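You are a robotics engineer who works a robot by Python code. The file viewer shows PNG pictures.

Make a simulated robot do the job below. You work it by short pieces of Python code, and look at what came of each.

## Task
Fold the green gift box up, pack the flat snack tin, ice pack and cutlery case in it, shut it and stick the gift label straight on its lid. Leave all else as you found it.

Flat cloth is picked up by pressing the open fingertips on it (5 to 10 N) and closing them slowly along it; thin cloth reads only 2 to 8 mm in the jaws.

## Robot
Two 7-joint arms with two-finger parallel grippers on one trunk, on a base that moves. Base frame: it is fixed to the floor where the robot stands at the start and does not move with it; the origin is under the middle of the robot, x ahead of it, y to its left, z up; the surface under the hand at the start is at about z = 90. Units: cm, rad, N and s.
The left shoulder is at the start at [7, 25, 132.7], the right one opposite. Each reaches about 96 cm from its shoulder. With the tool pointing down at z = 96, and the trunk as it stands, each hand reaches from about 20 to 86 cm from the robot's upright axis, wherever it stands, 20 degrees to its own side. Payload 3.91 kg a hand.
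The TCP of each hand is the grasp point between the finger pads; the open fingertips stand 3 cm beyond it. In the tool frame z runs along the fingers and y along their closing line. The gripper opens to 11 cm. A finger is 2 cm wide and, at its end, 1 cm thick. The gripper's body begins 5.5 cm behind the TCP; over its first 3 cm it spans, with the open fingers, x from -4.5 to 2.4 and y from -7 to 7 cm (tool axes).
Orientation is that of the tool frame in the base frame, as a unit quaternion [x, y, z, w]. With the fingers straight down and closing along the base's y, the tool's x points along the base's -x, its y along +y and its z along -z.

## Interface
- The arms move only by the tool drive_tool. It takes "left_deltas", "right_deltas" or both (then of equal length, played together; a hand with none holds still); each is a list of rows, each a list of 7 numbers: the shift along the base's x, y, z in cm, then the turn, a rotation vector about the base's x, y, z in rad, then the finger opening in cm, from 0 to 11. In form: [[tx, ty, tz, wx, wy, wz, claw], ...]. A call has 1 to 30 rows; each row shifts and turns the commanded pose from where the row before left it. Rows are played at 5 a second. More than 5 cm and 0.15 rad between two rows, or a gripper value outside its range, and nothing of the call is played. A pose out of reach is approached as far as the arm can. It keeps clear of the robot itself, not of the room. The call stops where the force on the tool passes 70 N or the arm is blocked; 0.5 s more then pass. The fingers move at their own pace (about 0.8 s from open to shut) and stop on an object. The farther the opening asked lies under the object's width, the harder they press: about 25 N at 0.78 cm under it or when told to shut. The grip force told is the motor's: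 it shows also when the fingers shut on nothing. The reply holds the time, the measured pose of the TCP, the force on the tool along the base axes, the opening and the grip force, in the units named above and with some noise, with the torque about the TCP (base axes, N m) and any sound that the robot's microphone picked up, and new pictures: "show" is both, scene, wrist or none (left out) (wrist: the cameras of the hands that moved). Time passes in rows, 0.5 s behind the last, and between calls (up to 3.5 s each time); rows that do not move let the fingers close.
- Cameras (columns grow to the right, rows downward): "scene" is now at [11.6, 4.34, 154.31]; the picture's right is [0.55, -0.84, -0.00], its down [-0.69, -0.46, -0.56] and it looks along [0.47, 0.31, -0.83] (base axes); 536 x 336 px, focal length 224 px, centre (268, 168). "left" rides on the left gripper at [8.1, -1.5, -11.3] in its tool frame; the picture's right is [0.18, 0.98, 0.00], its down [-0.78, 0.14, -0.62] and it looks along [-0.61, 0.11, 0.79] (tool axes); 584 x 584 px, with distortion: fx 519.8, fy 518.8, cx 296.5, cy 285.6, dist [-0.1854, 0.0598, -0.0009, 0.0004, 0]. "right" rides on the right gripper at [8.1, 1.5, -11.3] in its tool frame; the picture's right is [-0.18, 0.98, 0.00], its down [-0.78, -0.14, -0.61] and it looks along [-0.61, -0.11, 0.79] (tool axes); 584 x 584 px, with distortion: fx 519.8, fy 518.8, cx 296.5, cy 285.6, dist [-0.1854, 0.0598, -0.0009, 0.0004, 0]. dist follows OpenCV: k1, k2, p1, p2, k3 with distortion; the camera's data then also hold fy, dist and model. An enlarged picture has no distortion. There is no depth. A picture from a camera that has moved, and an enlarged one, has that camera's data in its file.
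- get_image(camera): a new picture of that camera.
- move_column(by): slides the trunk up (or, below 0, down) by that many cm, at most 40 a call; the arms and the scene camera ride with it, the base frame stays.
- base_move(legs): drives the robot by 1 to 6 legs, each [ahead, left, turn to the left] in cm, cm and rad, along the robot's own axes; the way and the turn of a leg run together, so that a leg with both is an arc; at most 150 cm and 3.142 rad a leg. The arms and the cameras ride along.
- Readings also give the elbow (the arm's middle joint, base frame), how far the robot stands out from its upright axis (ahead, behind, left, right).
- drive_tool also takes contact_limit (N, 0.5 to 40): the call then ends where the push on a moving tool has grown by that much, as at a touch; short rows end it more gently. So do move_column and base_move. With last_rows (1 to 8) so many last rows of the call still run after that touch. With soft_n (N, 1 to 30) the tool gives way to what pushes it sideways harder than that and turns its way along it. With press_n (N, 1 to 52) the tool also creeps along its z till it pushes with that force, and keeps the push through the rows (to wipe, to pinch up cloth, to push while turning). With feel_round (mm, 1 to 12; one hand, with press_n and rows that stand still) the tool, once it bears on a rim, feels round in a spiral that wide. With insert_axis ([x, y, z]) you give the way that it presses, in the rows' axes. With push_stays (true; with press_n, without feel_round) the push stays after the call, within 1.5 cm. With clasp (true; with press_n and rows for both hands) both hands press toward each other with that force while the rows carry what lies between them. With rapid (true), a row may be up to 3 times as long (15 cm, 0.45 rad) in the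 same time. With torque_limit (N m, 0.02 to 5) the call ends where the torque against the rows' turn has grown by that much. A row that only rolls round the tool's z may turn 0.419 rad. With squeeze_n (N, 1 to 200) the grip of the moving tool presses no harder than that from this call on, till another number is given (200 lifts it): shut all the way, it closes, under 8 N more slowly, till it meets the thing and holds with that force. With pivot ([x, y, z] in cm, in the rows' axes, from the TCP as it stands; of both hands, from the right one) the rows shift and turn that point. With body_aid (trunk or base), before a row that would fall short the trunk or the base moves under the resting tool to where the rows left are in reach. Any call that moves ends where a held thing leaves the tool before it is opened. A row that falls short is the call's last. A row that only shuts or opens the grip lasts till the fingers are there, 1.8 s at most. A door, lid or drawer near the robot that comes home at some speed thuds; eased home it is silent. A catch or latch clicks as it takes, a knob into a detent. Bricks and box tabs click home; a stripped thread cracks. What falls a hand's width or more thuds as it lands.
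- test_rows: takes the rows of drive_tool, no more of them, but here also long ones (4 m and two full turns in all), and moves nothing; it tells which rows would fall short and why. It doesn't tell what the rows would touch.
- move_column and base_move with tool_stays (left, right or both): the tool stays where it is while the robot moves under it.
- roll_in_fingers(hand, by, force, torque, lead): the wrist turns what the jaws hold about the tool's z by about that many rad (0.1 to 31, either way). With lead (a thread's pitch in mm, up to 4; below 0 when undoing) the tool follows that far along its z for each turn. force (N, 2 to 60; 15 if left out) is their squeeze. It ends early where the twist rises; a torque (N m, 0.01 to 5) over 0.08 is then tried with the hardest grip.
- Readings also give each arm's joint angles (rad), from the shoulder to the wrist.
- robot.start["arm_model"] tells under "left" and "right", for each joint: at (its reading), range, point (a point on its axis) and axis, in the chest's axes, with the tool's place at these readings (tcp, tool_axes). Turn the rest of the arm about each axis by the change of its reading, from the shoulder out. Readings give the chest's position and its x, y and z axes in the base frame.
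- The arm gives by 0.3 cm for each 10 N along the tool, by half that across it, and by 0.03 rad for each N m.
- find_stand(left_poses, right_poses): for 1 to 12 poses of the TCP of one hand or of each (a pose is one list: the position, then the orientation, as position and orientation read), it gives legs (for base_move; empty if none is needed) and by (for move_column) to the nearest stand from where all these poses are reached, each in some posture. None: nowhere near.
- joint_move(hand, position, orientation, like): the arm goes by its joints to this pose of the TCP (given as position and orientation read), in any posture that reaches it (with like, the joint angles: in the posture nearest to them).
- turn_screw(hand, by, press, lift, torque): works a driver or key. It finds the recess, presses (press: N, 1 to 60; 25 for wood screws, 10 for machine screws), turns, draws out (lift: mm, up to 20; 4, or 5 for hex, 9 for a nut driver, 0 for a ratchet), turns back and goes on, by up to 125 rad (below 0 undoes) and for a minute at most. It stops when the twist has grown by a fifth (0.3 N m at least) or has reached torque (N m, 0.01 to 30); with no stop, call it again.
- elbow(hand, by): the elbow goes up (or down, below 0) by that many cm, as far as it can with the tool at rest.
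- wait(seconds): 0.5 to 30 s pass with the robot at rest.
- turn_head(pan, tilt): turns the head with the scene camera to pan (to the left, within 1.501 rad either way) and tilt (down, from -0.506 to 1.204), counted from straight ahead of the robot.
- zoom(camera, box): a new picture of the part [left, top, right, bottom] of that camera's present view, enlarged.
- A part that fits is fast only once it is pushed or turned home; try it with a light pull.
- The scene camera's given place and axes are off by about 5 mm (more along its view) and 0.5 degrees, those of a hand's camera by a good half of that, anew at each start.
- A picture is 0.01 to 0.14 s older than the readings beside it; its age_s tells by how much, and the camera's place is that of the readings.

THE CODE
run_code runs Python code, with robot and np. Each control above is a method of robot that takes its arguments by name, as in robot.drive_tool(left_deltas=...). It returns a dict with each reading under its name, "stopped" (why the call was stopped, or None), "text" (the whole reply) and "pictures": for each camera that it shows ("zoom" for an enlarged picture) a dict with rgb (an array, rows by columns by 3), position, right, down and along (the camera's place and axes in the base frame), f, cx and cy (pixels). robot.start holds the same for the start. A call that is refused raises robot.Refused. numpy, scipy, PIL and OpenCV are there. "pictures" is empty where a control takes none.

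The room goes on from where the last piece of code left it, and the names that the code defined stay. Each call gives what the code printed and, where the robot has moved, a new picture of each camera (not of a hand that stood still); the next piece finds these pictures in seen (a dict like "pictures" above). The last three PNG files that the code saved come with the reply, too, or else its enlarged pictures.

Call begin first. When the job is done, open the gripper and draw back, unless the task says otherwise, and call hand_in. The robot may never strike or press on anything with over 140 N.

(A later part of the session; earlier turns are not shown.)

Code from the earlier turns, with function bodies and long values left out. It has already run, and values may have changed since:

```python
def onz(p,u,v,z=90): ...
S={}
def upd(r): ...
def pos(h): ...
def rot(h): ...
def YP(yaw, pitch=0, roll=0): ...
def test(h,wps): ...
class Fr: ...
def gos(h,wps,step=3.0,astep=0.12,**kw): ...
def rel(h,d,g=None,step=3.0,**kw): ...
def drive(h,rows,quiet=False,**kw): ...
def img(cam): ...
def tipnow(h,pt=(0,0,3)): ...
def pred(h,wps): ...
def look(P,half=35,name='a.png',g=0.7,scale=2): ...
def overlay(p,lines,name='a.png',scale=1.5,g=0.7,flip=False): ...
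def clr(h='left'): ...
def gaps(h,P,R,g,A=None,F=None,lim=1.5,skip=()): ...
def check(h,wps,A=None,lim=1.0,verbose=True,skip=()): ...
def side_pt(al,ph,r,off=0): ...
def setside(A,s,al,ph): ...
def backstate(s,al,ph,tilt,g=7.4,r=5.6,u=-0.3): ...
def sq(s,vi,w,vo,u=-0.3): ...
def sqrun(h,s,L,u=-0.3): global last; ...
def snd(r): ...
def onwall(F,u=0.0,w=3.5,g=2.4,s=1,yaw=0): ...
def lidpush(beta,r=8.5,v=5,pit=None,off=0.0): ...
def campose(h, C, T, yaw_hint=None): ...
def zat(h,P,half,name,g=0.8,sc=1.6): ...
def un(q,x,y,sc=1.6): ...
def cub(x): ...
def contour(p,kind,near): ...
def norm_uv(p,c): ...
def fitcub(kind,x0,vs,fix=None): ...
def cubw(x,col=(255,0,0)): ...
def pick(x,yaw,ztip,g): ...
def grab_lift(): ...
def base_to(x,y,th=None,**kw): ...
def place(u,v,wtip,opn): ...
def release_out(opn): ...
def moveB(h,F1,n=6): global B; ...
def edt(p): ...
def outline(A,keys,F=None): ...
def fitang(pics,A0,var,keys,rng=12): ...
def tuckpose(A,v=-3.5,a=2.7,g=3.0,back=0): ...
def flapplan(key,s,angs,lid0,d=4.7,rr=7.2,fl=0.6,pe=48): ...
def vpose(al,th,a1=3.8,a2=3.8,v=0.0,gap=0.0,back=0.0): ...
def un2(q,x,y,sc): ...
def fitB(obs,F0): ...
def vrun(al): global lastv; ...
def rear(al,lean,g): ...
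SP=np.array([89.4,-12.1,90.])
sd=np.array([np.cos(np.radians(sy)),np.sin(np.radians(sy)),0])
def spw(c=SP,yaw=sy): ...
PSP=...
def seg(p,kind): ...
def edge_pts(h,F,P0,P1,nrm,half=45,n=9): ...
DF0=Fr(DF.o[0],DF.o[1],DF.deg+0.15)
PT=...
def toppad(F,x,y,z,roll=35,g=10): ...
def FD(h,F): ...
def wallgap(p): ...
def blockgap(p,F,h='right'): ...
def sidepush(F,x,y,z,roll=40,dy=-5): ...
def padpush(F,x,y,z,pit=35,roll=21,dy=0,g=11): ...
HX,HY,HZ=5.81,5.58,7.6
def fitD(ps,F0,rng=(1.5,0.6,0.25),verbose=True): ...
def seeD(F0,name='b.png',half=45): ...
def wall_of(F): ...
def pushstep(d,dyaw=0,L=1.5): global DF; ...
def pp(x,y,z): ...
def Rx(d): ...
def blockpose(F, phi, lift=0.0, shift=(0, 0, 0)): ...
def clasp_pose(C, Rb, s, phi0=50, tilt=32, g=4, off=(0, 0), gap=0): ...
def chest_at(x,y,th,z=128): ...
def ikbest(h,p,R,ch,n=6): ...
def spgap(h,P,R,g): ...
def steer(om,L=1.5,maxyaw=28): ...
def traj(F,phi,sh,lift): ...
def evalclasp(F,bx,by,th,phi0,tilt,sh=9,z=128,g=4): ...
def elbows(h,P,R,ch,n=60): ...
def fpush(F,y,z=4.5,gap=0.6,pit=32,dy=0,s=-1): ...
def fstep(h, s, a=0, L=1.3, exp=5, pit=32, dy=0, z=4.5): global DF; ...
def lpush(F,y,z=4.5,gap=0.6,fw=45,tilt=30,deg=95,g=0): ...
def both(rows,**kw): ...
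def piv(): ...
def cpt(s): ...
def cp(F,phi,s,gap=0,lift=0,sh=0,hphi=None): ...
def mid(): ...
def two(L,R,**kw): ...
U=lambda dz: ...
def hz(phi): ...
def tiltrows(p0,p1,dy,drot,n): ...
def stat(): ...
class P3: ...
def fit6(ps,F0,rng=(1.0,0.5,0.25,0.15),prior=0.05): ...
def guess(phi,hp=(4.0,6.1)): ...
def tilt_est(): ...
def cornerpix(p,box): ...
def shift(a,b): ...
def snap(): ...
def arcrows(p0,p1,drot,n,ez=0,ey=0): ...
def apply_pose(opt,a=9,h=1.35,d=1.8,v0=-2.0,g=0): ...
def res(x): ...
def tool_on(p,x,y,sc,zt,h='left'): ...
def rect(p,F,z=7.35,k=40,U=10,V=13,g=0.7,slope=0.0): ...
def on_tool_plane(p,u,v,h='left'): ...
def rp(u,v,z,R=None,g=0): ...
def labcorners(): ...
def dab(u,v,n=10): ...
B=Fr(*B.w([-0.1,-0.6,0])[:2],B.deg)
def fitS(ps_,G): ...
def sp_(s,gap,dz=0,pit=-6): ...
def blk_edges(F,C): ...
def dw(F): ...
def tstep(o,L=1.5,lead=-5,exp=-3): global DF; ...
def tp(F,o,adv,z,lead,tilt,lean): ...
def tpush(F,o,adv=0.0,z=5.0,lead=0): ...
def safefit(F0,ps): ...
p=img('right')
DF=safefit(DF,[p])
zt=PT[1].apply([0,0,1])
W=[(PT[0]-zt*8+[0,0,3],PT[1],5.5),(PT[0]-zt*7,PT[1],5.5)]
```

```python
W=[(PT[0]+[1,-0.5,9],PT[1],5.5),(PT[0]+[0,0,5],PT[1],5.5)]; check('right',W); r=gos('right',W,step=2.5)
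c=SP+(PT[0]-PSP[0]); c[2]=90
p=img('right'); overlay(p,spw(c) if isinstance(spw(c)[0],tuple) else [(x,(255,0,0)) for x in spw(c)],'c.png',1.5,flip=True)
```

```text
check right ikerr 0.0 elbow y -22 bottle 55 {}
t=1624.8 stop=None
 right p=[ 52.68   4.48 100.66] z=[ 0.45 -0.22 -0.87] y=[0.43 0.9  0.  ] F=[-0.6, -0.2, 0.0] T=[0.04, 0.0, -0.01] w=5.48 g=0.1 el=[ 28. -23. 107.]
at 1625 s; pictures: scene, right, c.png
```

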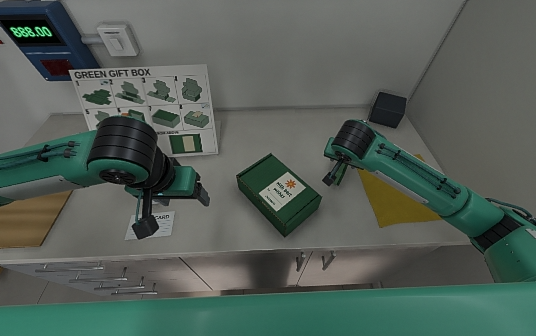

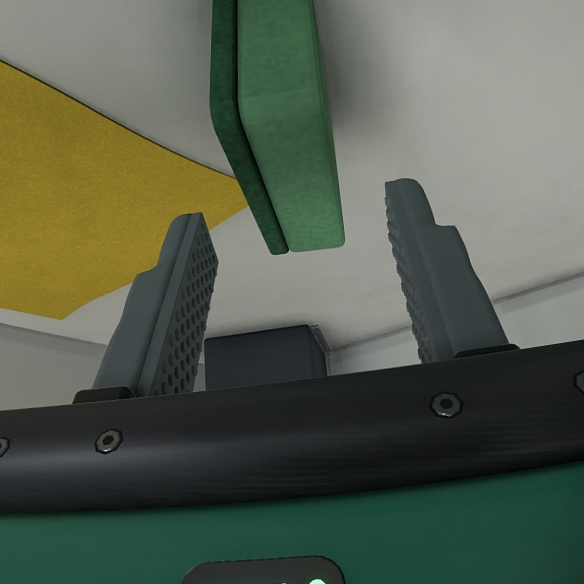

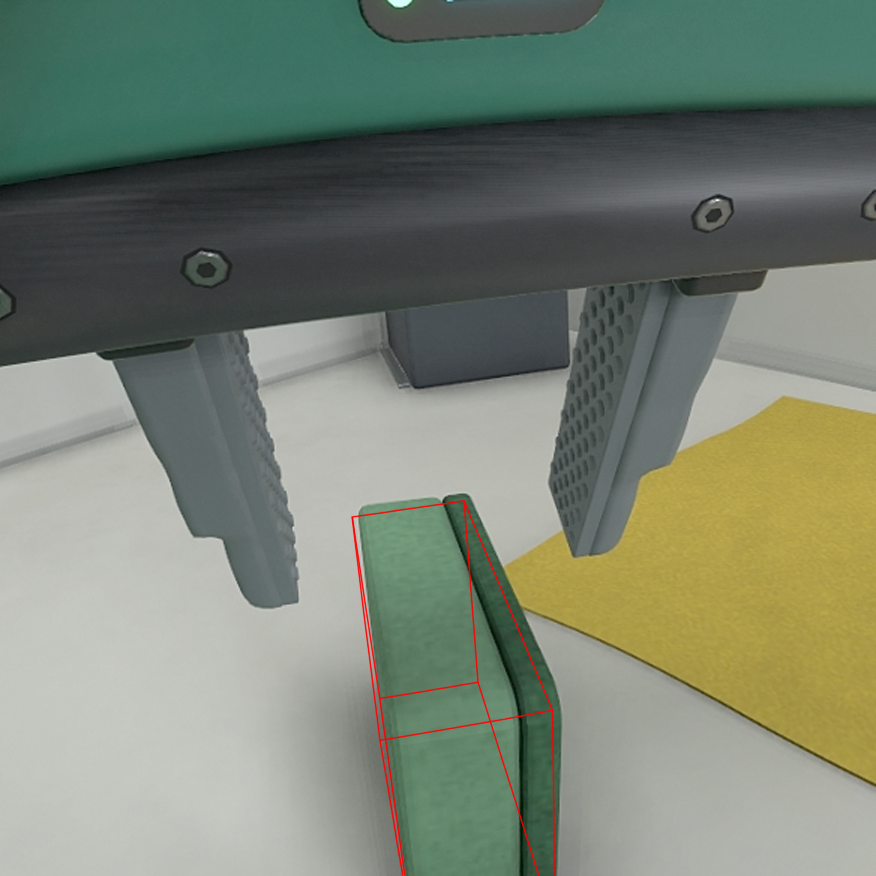

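```python
sl=np.array([-sd[1],sd[0],0]); PG=PT[0]+sd*0.25-sl*0.2
r=gos('right',[(PG,PT[1],5.5)],step=1.0,contact_limit=4)
if not r['bad']:
    r=drive('right',[[0,0,0,0,0,0,0]]*7,squeeze_n=8)
    r=rel('right',[0,0,4],g=0,step=1.0)
    TG=PSP[0]+DF0.d([-1.0,0.7,0]); TG[2]=PG[2]
    W=[(np.array([70,-3,PG[2]+4]),PT[1],0),(TG-sd*4+[0,0,3],PT[1],0)]
    check('right',W+[(TG,PT[1],4.3)]); print(blockgap((TG,PT[1],4.3),DF),wallgap((TG,PT[1],4.3))); test('right',W+[(TG,PT[1],0)])
    r=gos('right',W,step=2)
p=img('right'); overlay(p,[x if isinstance(x,tuple) else (x,(255,0,0)) for x in spw(SP)]+dw(DF),'c.png',1.5,flip=True)
```

```text
t=1627.5 stop=None
 right p=[52.81  4.13 95.56] z=[ 0.45 -0.22 -0.86] y=[ 0.44  0.9  -0.  ] F=[-0.2, 0.1, -1.5] T=[0.0, 0.02, -0.04] w=5.48 g=0.1 el=[ 26. -23. 105.]
t=1630.9 stop=None
 right p=[52.79  4.13 95.61] z=[ 0.46 -0.22 -0.86] y=[0.44 0.9  0.  ] F=[0.2, -0.6, 0.2] T=[-0.01, 0.0, -0.02] w=2.62 g=6.7 el=[ 26. -23. 105.]
t=1632.4 stop=None
 right p=[52.9   3.94 99.71] z=[ 0.46 -0.22 -0.86] y=[0.44 0.9  0.  ] F=[-0.2, -0.4, -0.1] T=[0.0, 0.01, -0.01] w=2.57 g=6.1 el=[ 27. -23. 107.]
check right ikerr 0.0 elbow y -22 bottle 56 {}
{'fin-1': 1.1} (17.0, 3.5)
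every row is in reach
t=1636.7 stop=None
 right p=[83.12 -8.18 98.6 ] z=[ 0.45 -0.22 -0.86] y=[ 0.44  0.9  -0.  ] F=[0.8, 0.6, -0.2] T=[0.0, -0.01, -0.04] w=2.57 g=6.3 el=[ 38. -14. 114.]
at 1637 s; pictures: scene, right, c.png
```

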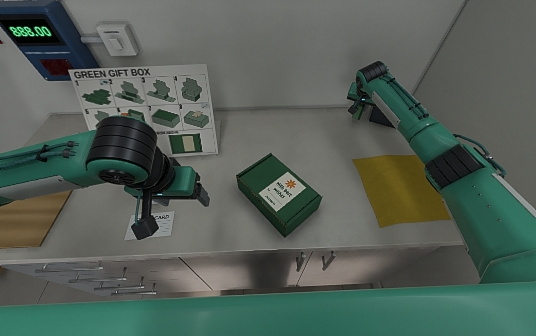

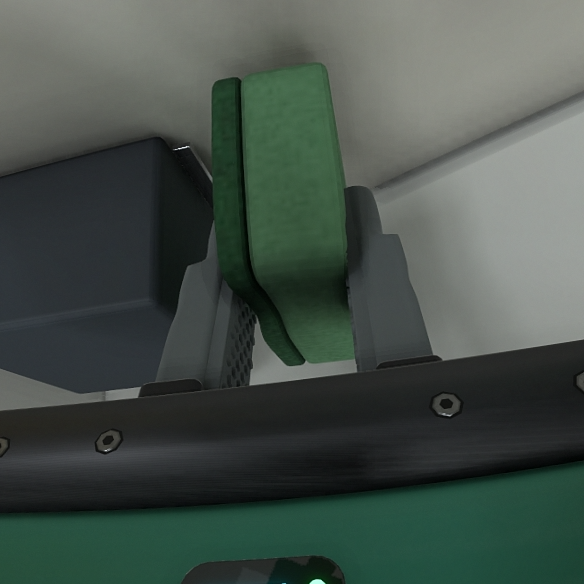

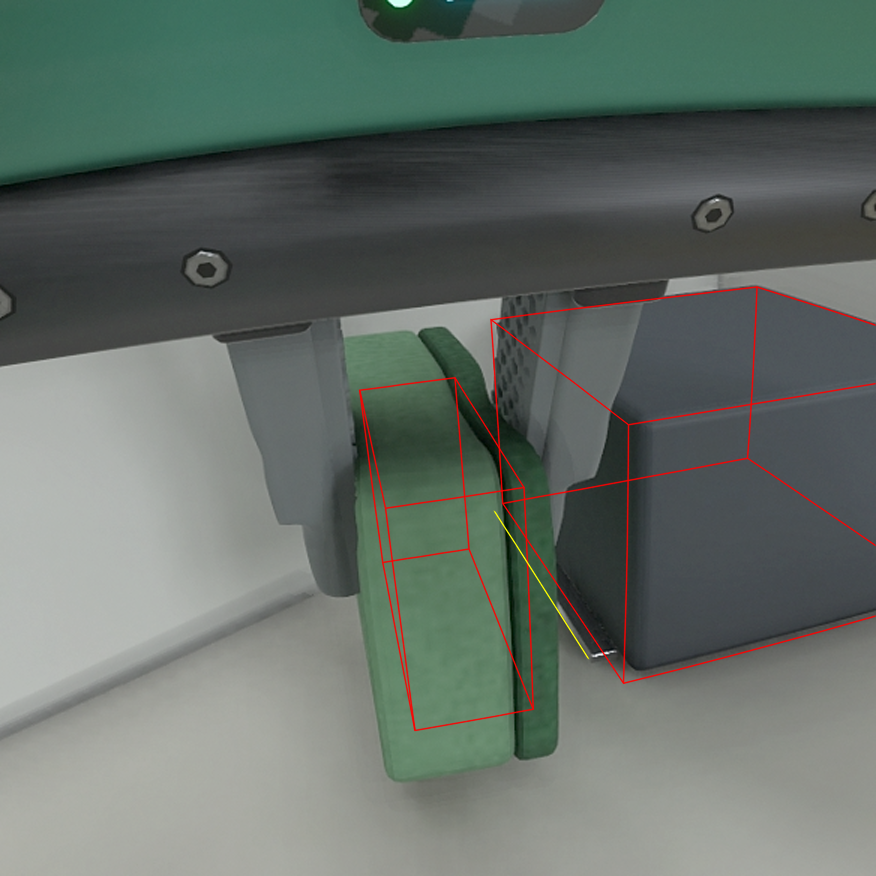

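```python
r=gos('right',[(TG+[0,0,1.0],PT[1],0)],step=1.0,contact_limit=4)
if not r['bad']:
    r=gos('right',[(TG+[0,0,-0.05],PT[1],0)],step=0.25,contact_limit=3)
    r=drive('right',[[0,0,0,0,0,0,3.0]]*2+[[0,0,0,0,0,0,3.5]]*2+[[0,0,0,0,0,0,4.0]]*2+[[0,0,0,0,0,0,4.5]]*3,squeeze_n=200)
    r=rel('right',[-0.5*sd[0],-0.5*sd[1],6],g=4.5,step=0.6,contact_limit=4)
    r=rel('right',-sd*6+[0,0,4],g=4.5,step=2)
p=img('right'); overlay(p,[x if isinstance(x,tuple) else (x,(255,0,0)) for x in spw(SP)]+[(x[0],(0,255,0)) for x in dw(DF0)[:2]],'c.png',1.5,flip=True)
```

```text
t=1639.9 stop=None
 right p=[ 86.6  -10.06  96.46] z=[ 0.45 -0.21 -0.86] y=[0.43 0.9  0.  ] F=[0.4, 0.3, -0.7] T=[0.0, 0.02, -0.01] w=2.57 g=5.8 el=[ 40. -10. 116.]
t=1641.2 stop=None
 right p=[ 86.67 -10.13  95.64] z=[ 0.45 -0.21 -0.87] y=[0.44 0.9  0.01] F=[1.1, 1.2, 1.1] T=[0.0, -0.01, -0.01] w=2.57 g=6.6 el=[ 41. -10. 115.]
t=1644.0 stop=None
 right p=[ 86.63 -10.05  95.6 ] z=[ 0.45 -0.21 -0.87] y=[0.44 0.9  0.01] F=[0.6, -0.1, 0.3] T=[-0.02, 0.02, 0.01] w=4.47 g=0.1 el=[ 41.  -9. 115.]
t=1646.8 stop=None
 right p=[ 86.13  -9.8  101.82] z=[ 0.45 -0.21 -0.87] y=[0.44 0.9  0.01] F=[0.0, -0.6, 0.2] T=[0.0, 0.0, 0.02] w=4.47 g=0.1 el=[ 41. -12. 117.]
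t=1649.3 stop=None
 right p=[ 80.94  -7.05 105.64] z=[ 0.45 -0.21 -0.86] y=[0.43 0.9  0.01] F=[-0.3, 0.0, 0.2] T=[-0.02, 0.02, 0.02] w=4.47 g=0.1 el=[ 38. -16. 116.]
at 1649 s; pictures: scene, right, c.png
```

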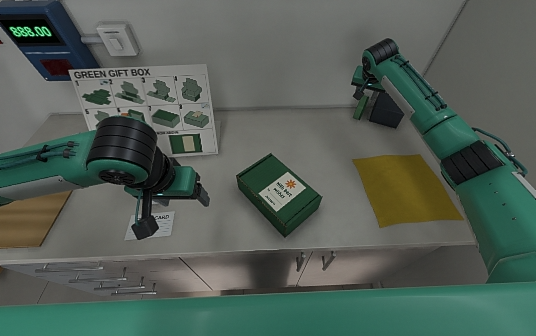

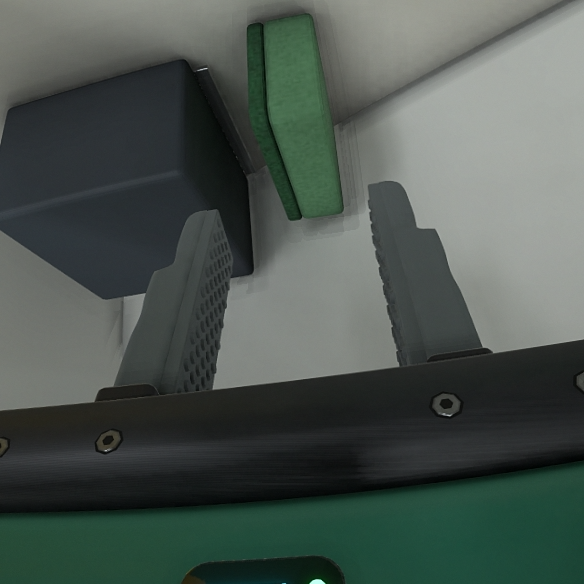

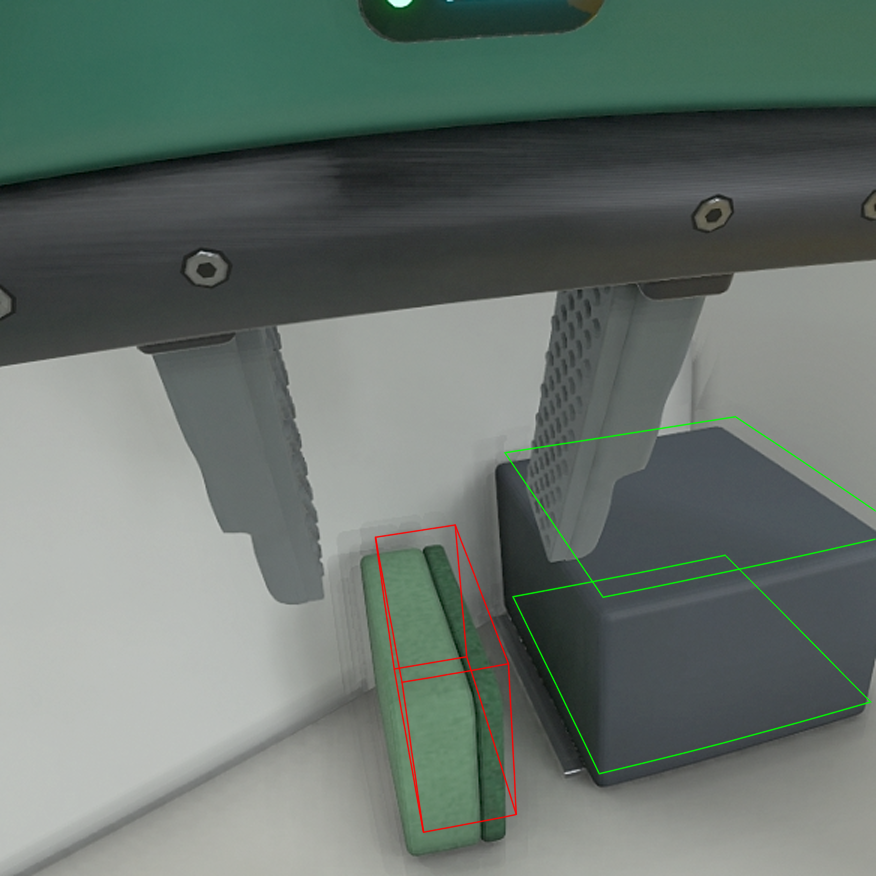

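```python
W=[(np.array([68,0,116.]),YP(0,20),10)]; check('right',W); r=gos('right',W,step=3)
r=drive('left',[[0,0,0,0,0,0,10]]*3,quiet=True)
r=upd(robot.move_column(by=8)); base_to(-24,25,0.066); r=upd(robot.wait(seconds=3))
print(pos('left'),pos('right'),S['left_grip_width'],S['right_grip_width'])
p=img('scene'); p0=robot.start['pictures']['scene']
# things as seen at the start, projected into the present view
marks=[[(700/2,507/2),(767/2,372/2),(911/2,426/2),(903/2,601/2),(700/2,507/2)],[(313/2,305/2),(338/2,278/2),(393/2,291/2),(368/2,328/2),(313/2,305/2)],[(255.5,120.5),(275,96)]]
lines=[(np.array([onz(p0,u,v,90.1) for u,v in m]),(255,0,0)) for m in marks]
overlay(p,lines,'a.png',2)
ps=look(B.w([0,0,6]),36,'b.png')
```

```text
check right ikerr 0.0 elbow y -21 bottle 66 {}
t=1651.4 stop=None
 right p=[ 67.89  -0.2  116.17] z=[ 0.34  0.   -0.94] y=[-0.  1. -0.] F=[-0.2, -0.2, 0.4] T=[0.01, -0.04, 0.01] w=10.04 g=0.0 el=[ 36. -21. 117.]
base None [-23.87, 24.89, 0.075]
[ 12.35  44.97 118.9 ] [ 47.98   0.26 124.07] 10.01 10.04
at 1659 s; pictures: scene, right, left, a.png, b.png
```

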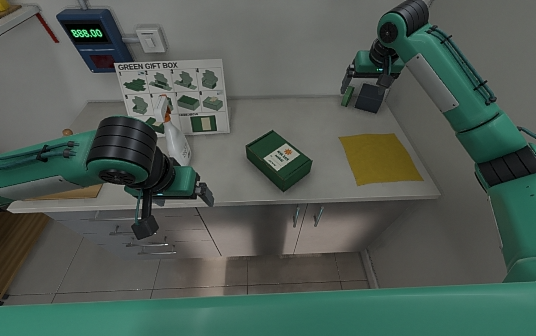

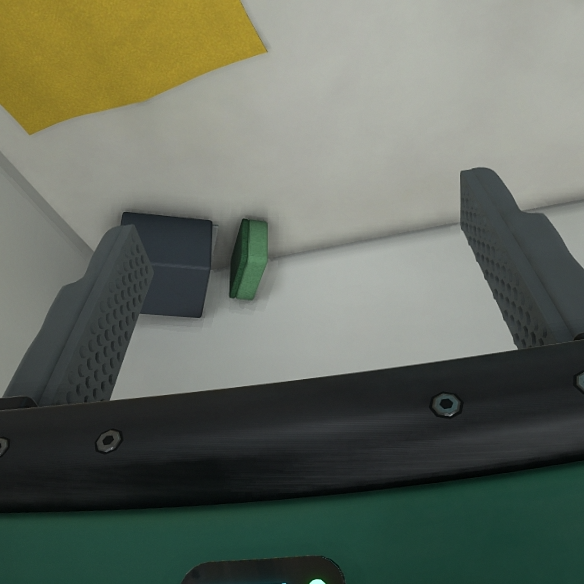

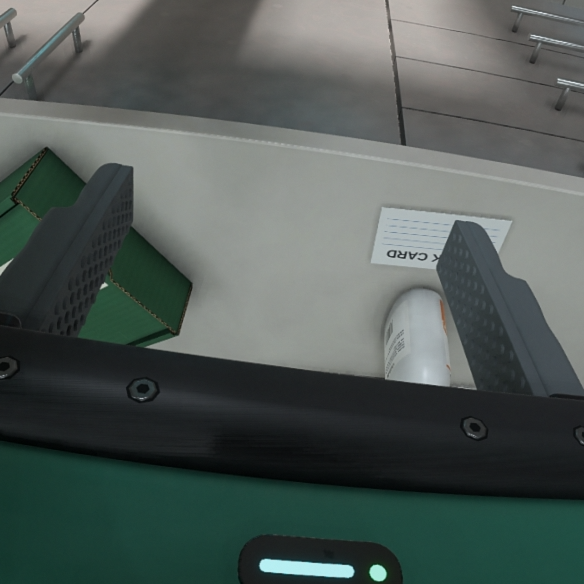

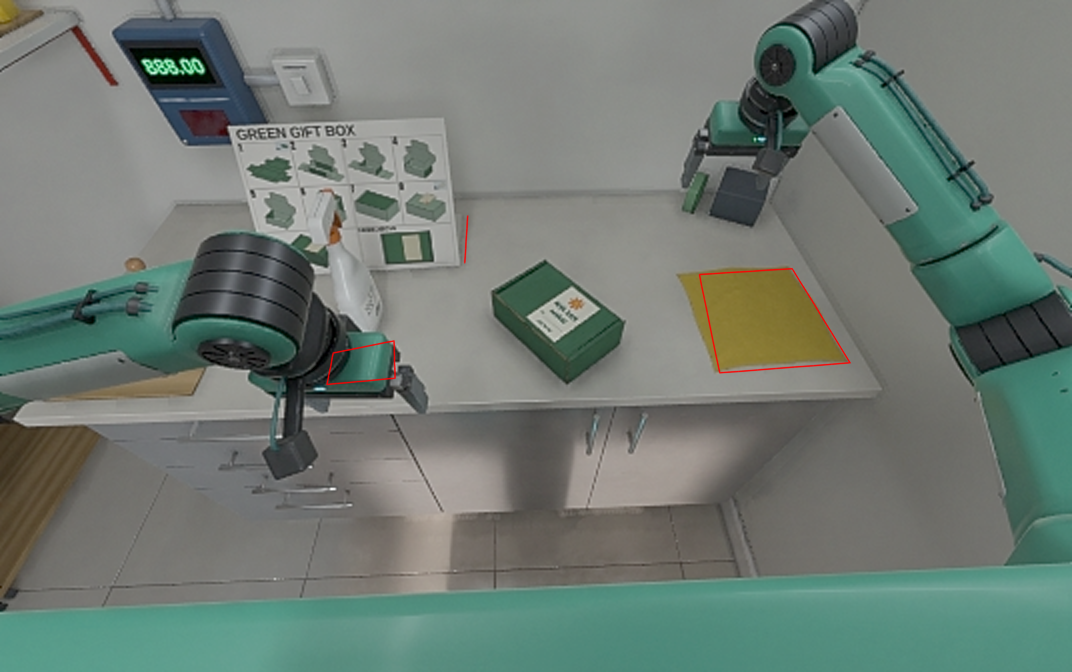

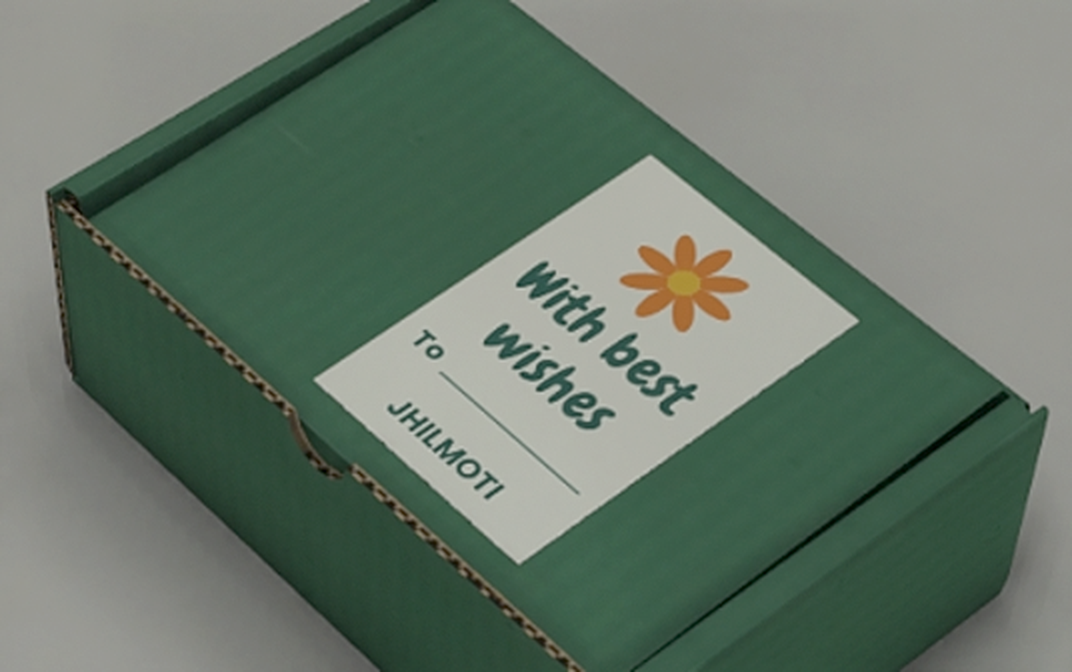

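Request:
hand_in()

```text
Handed in.
```

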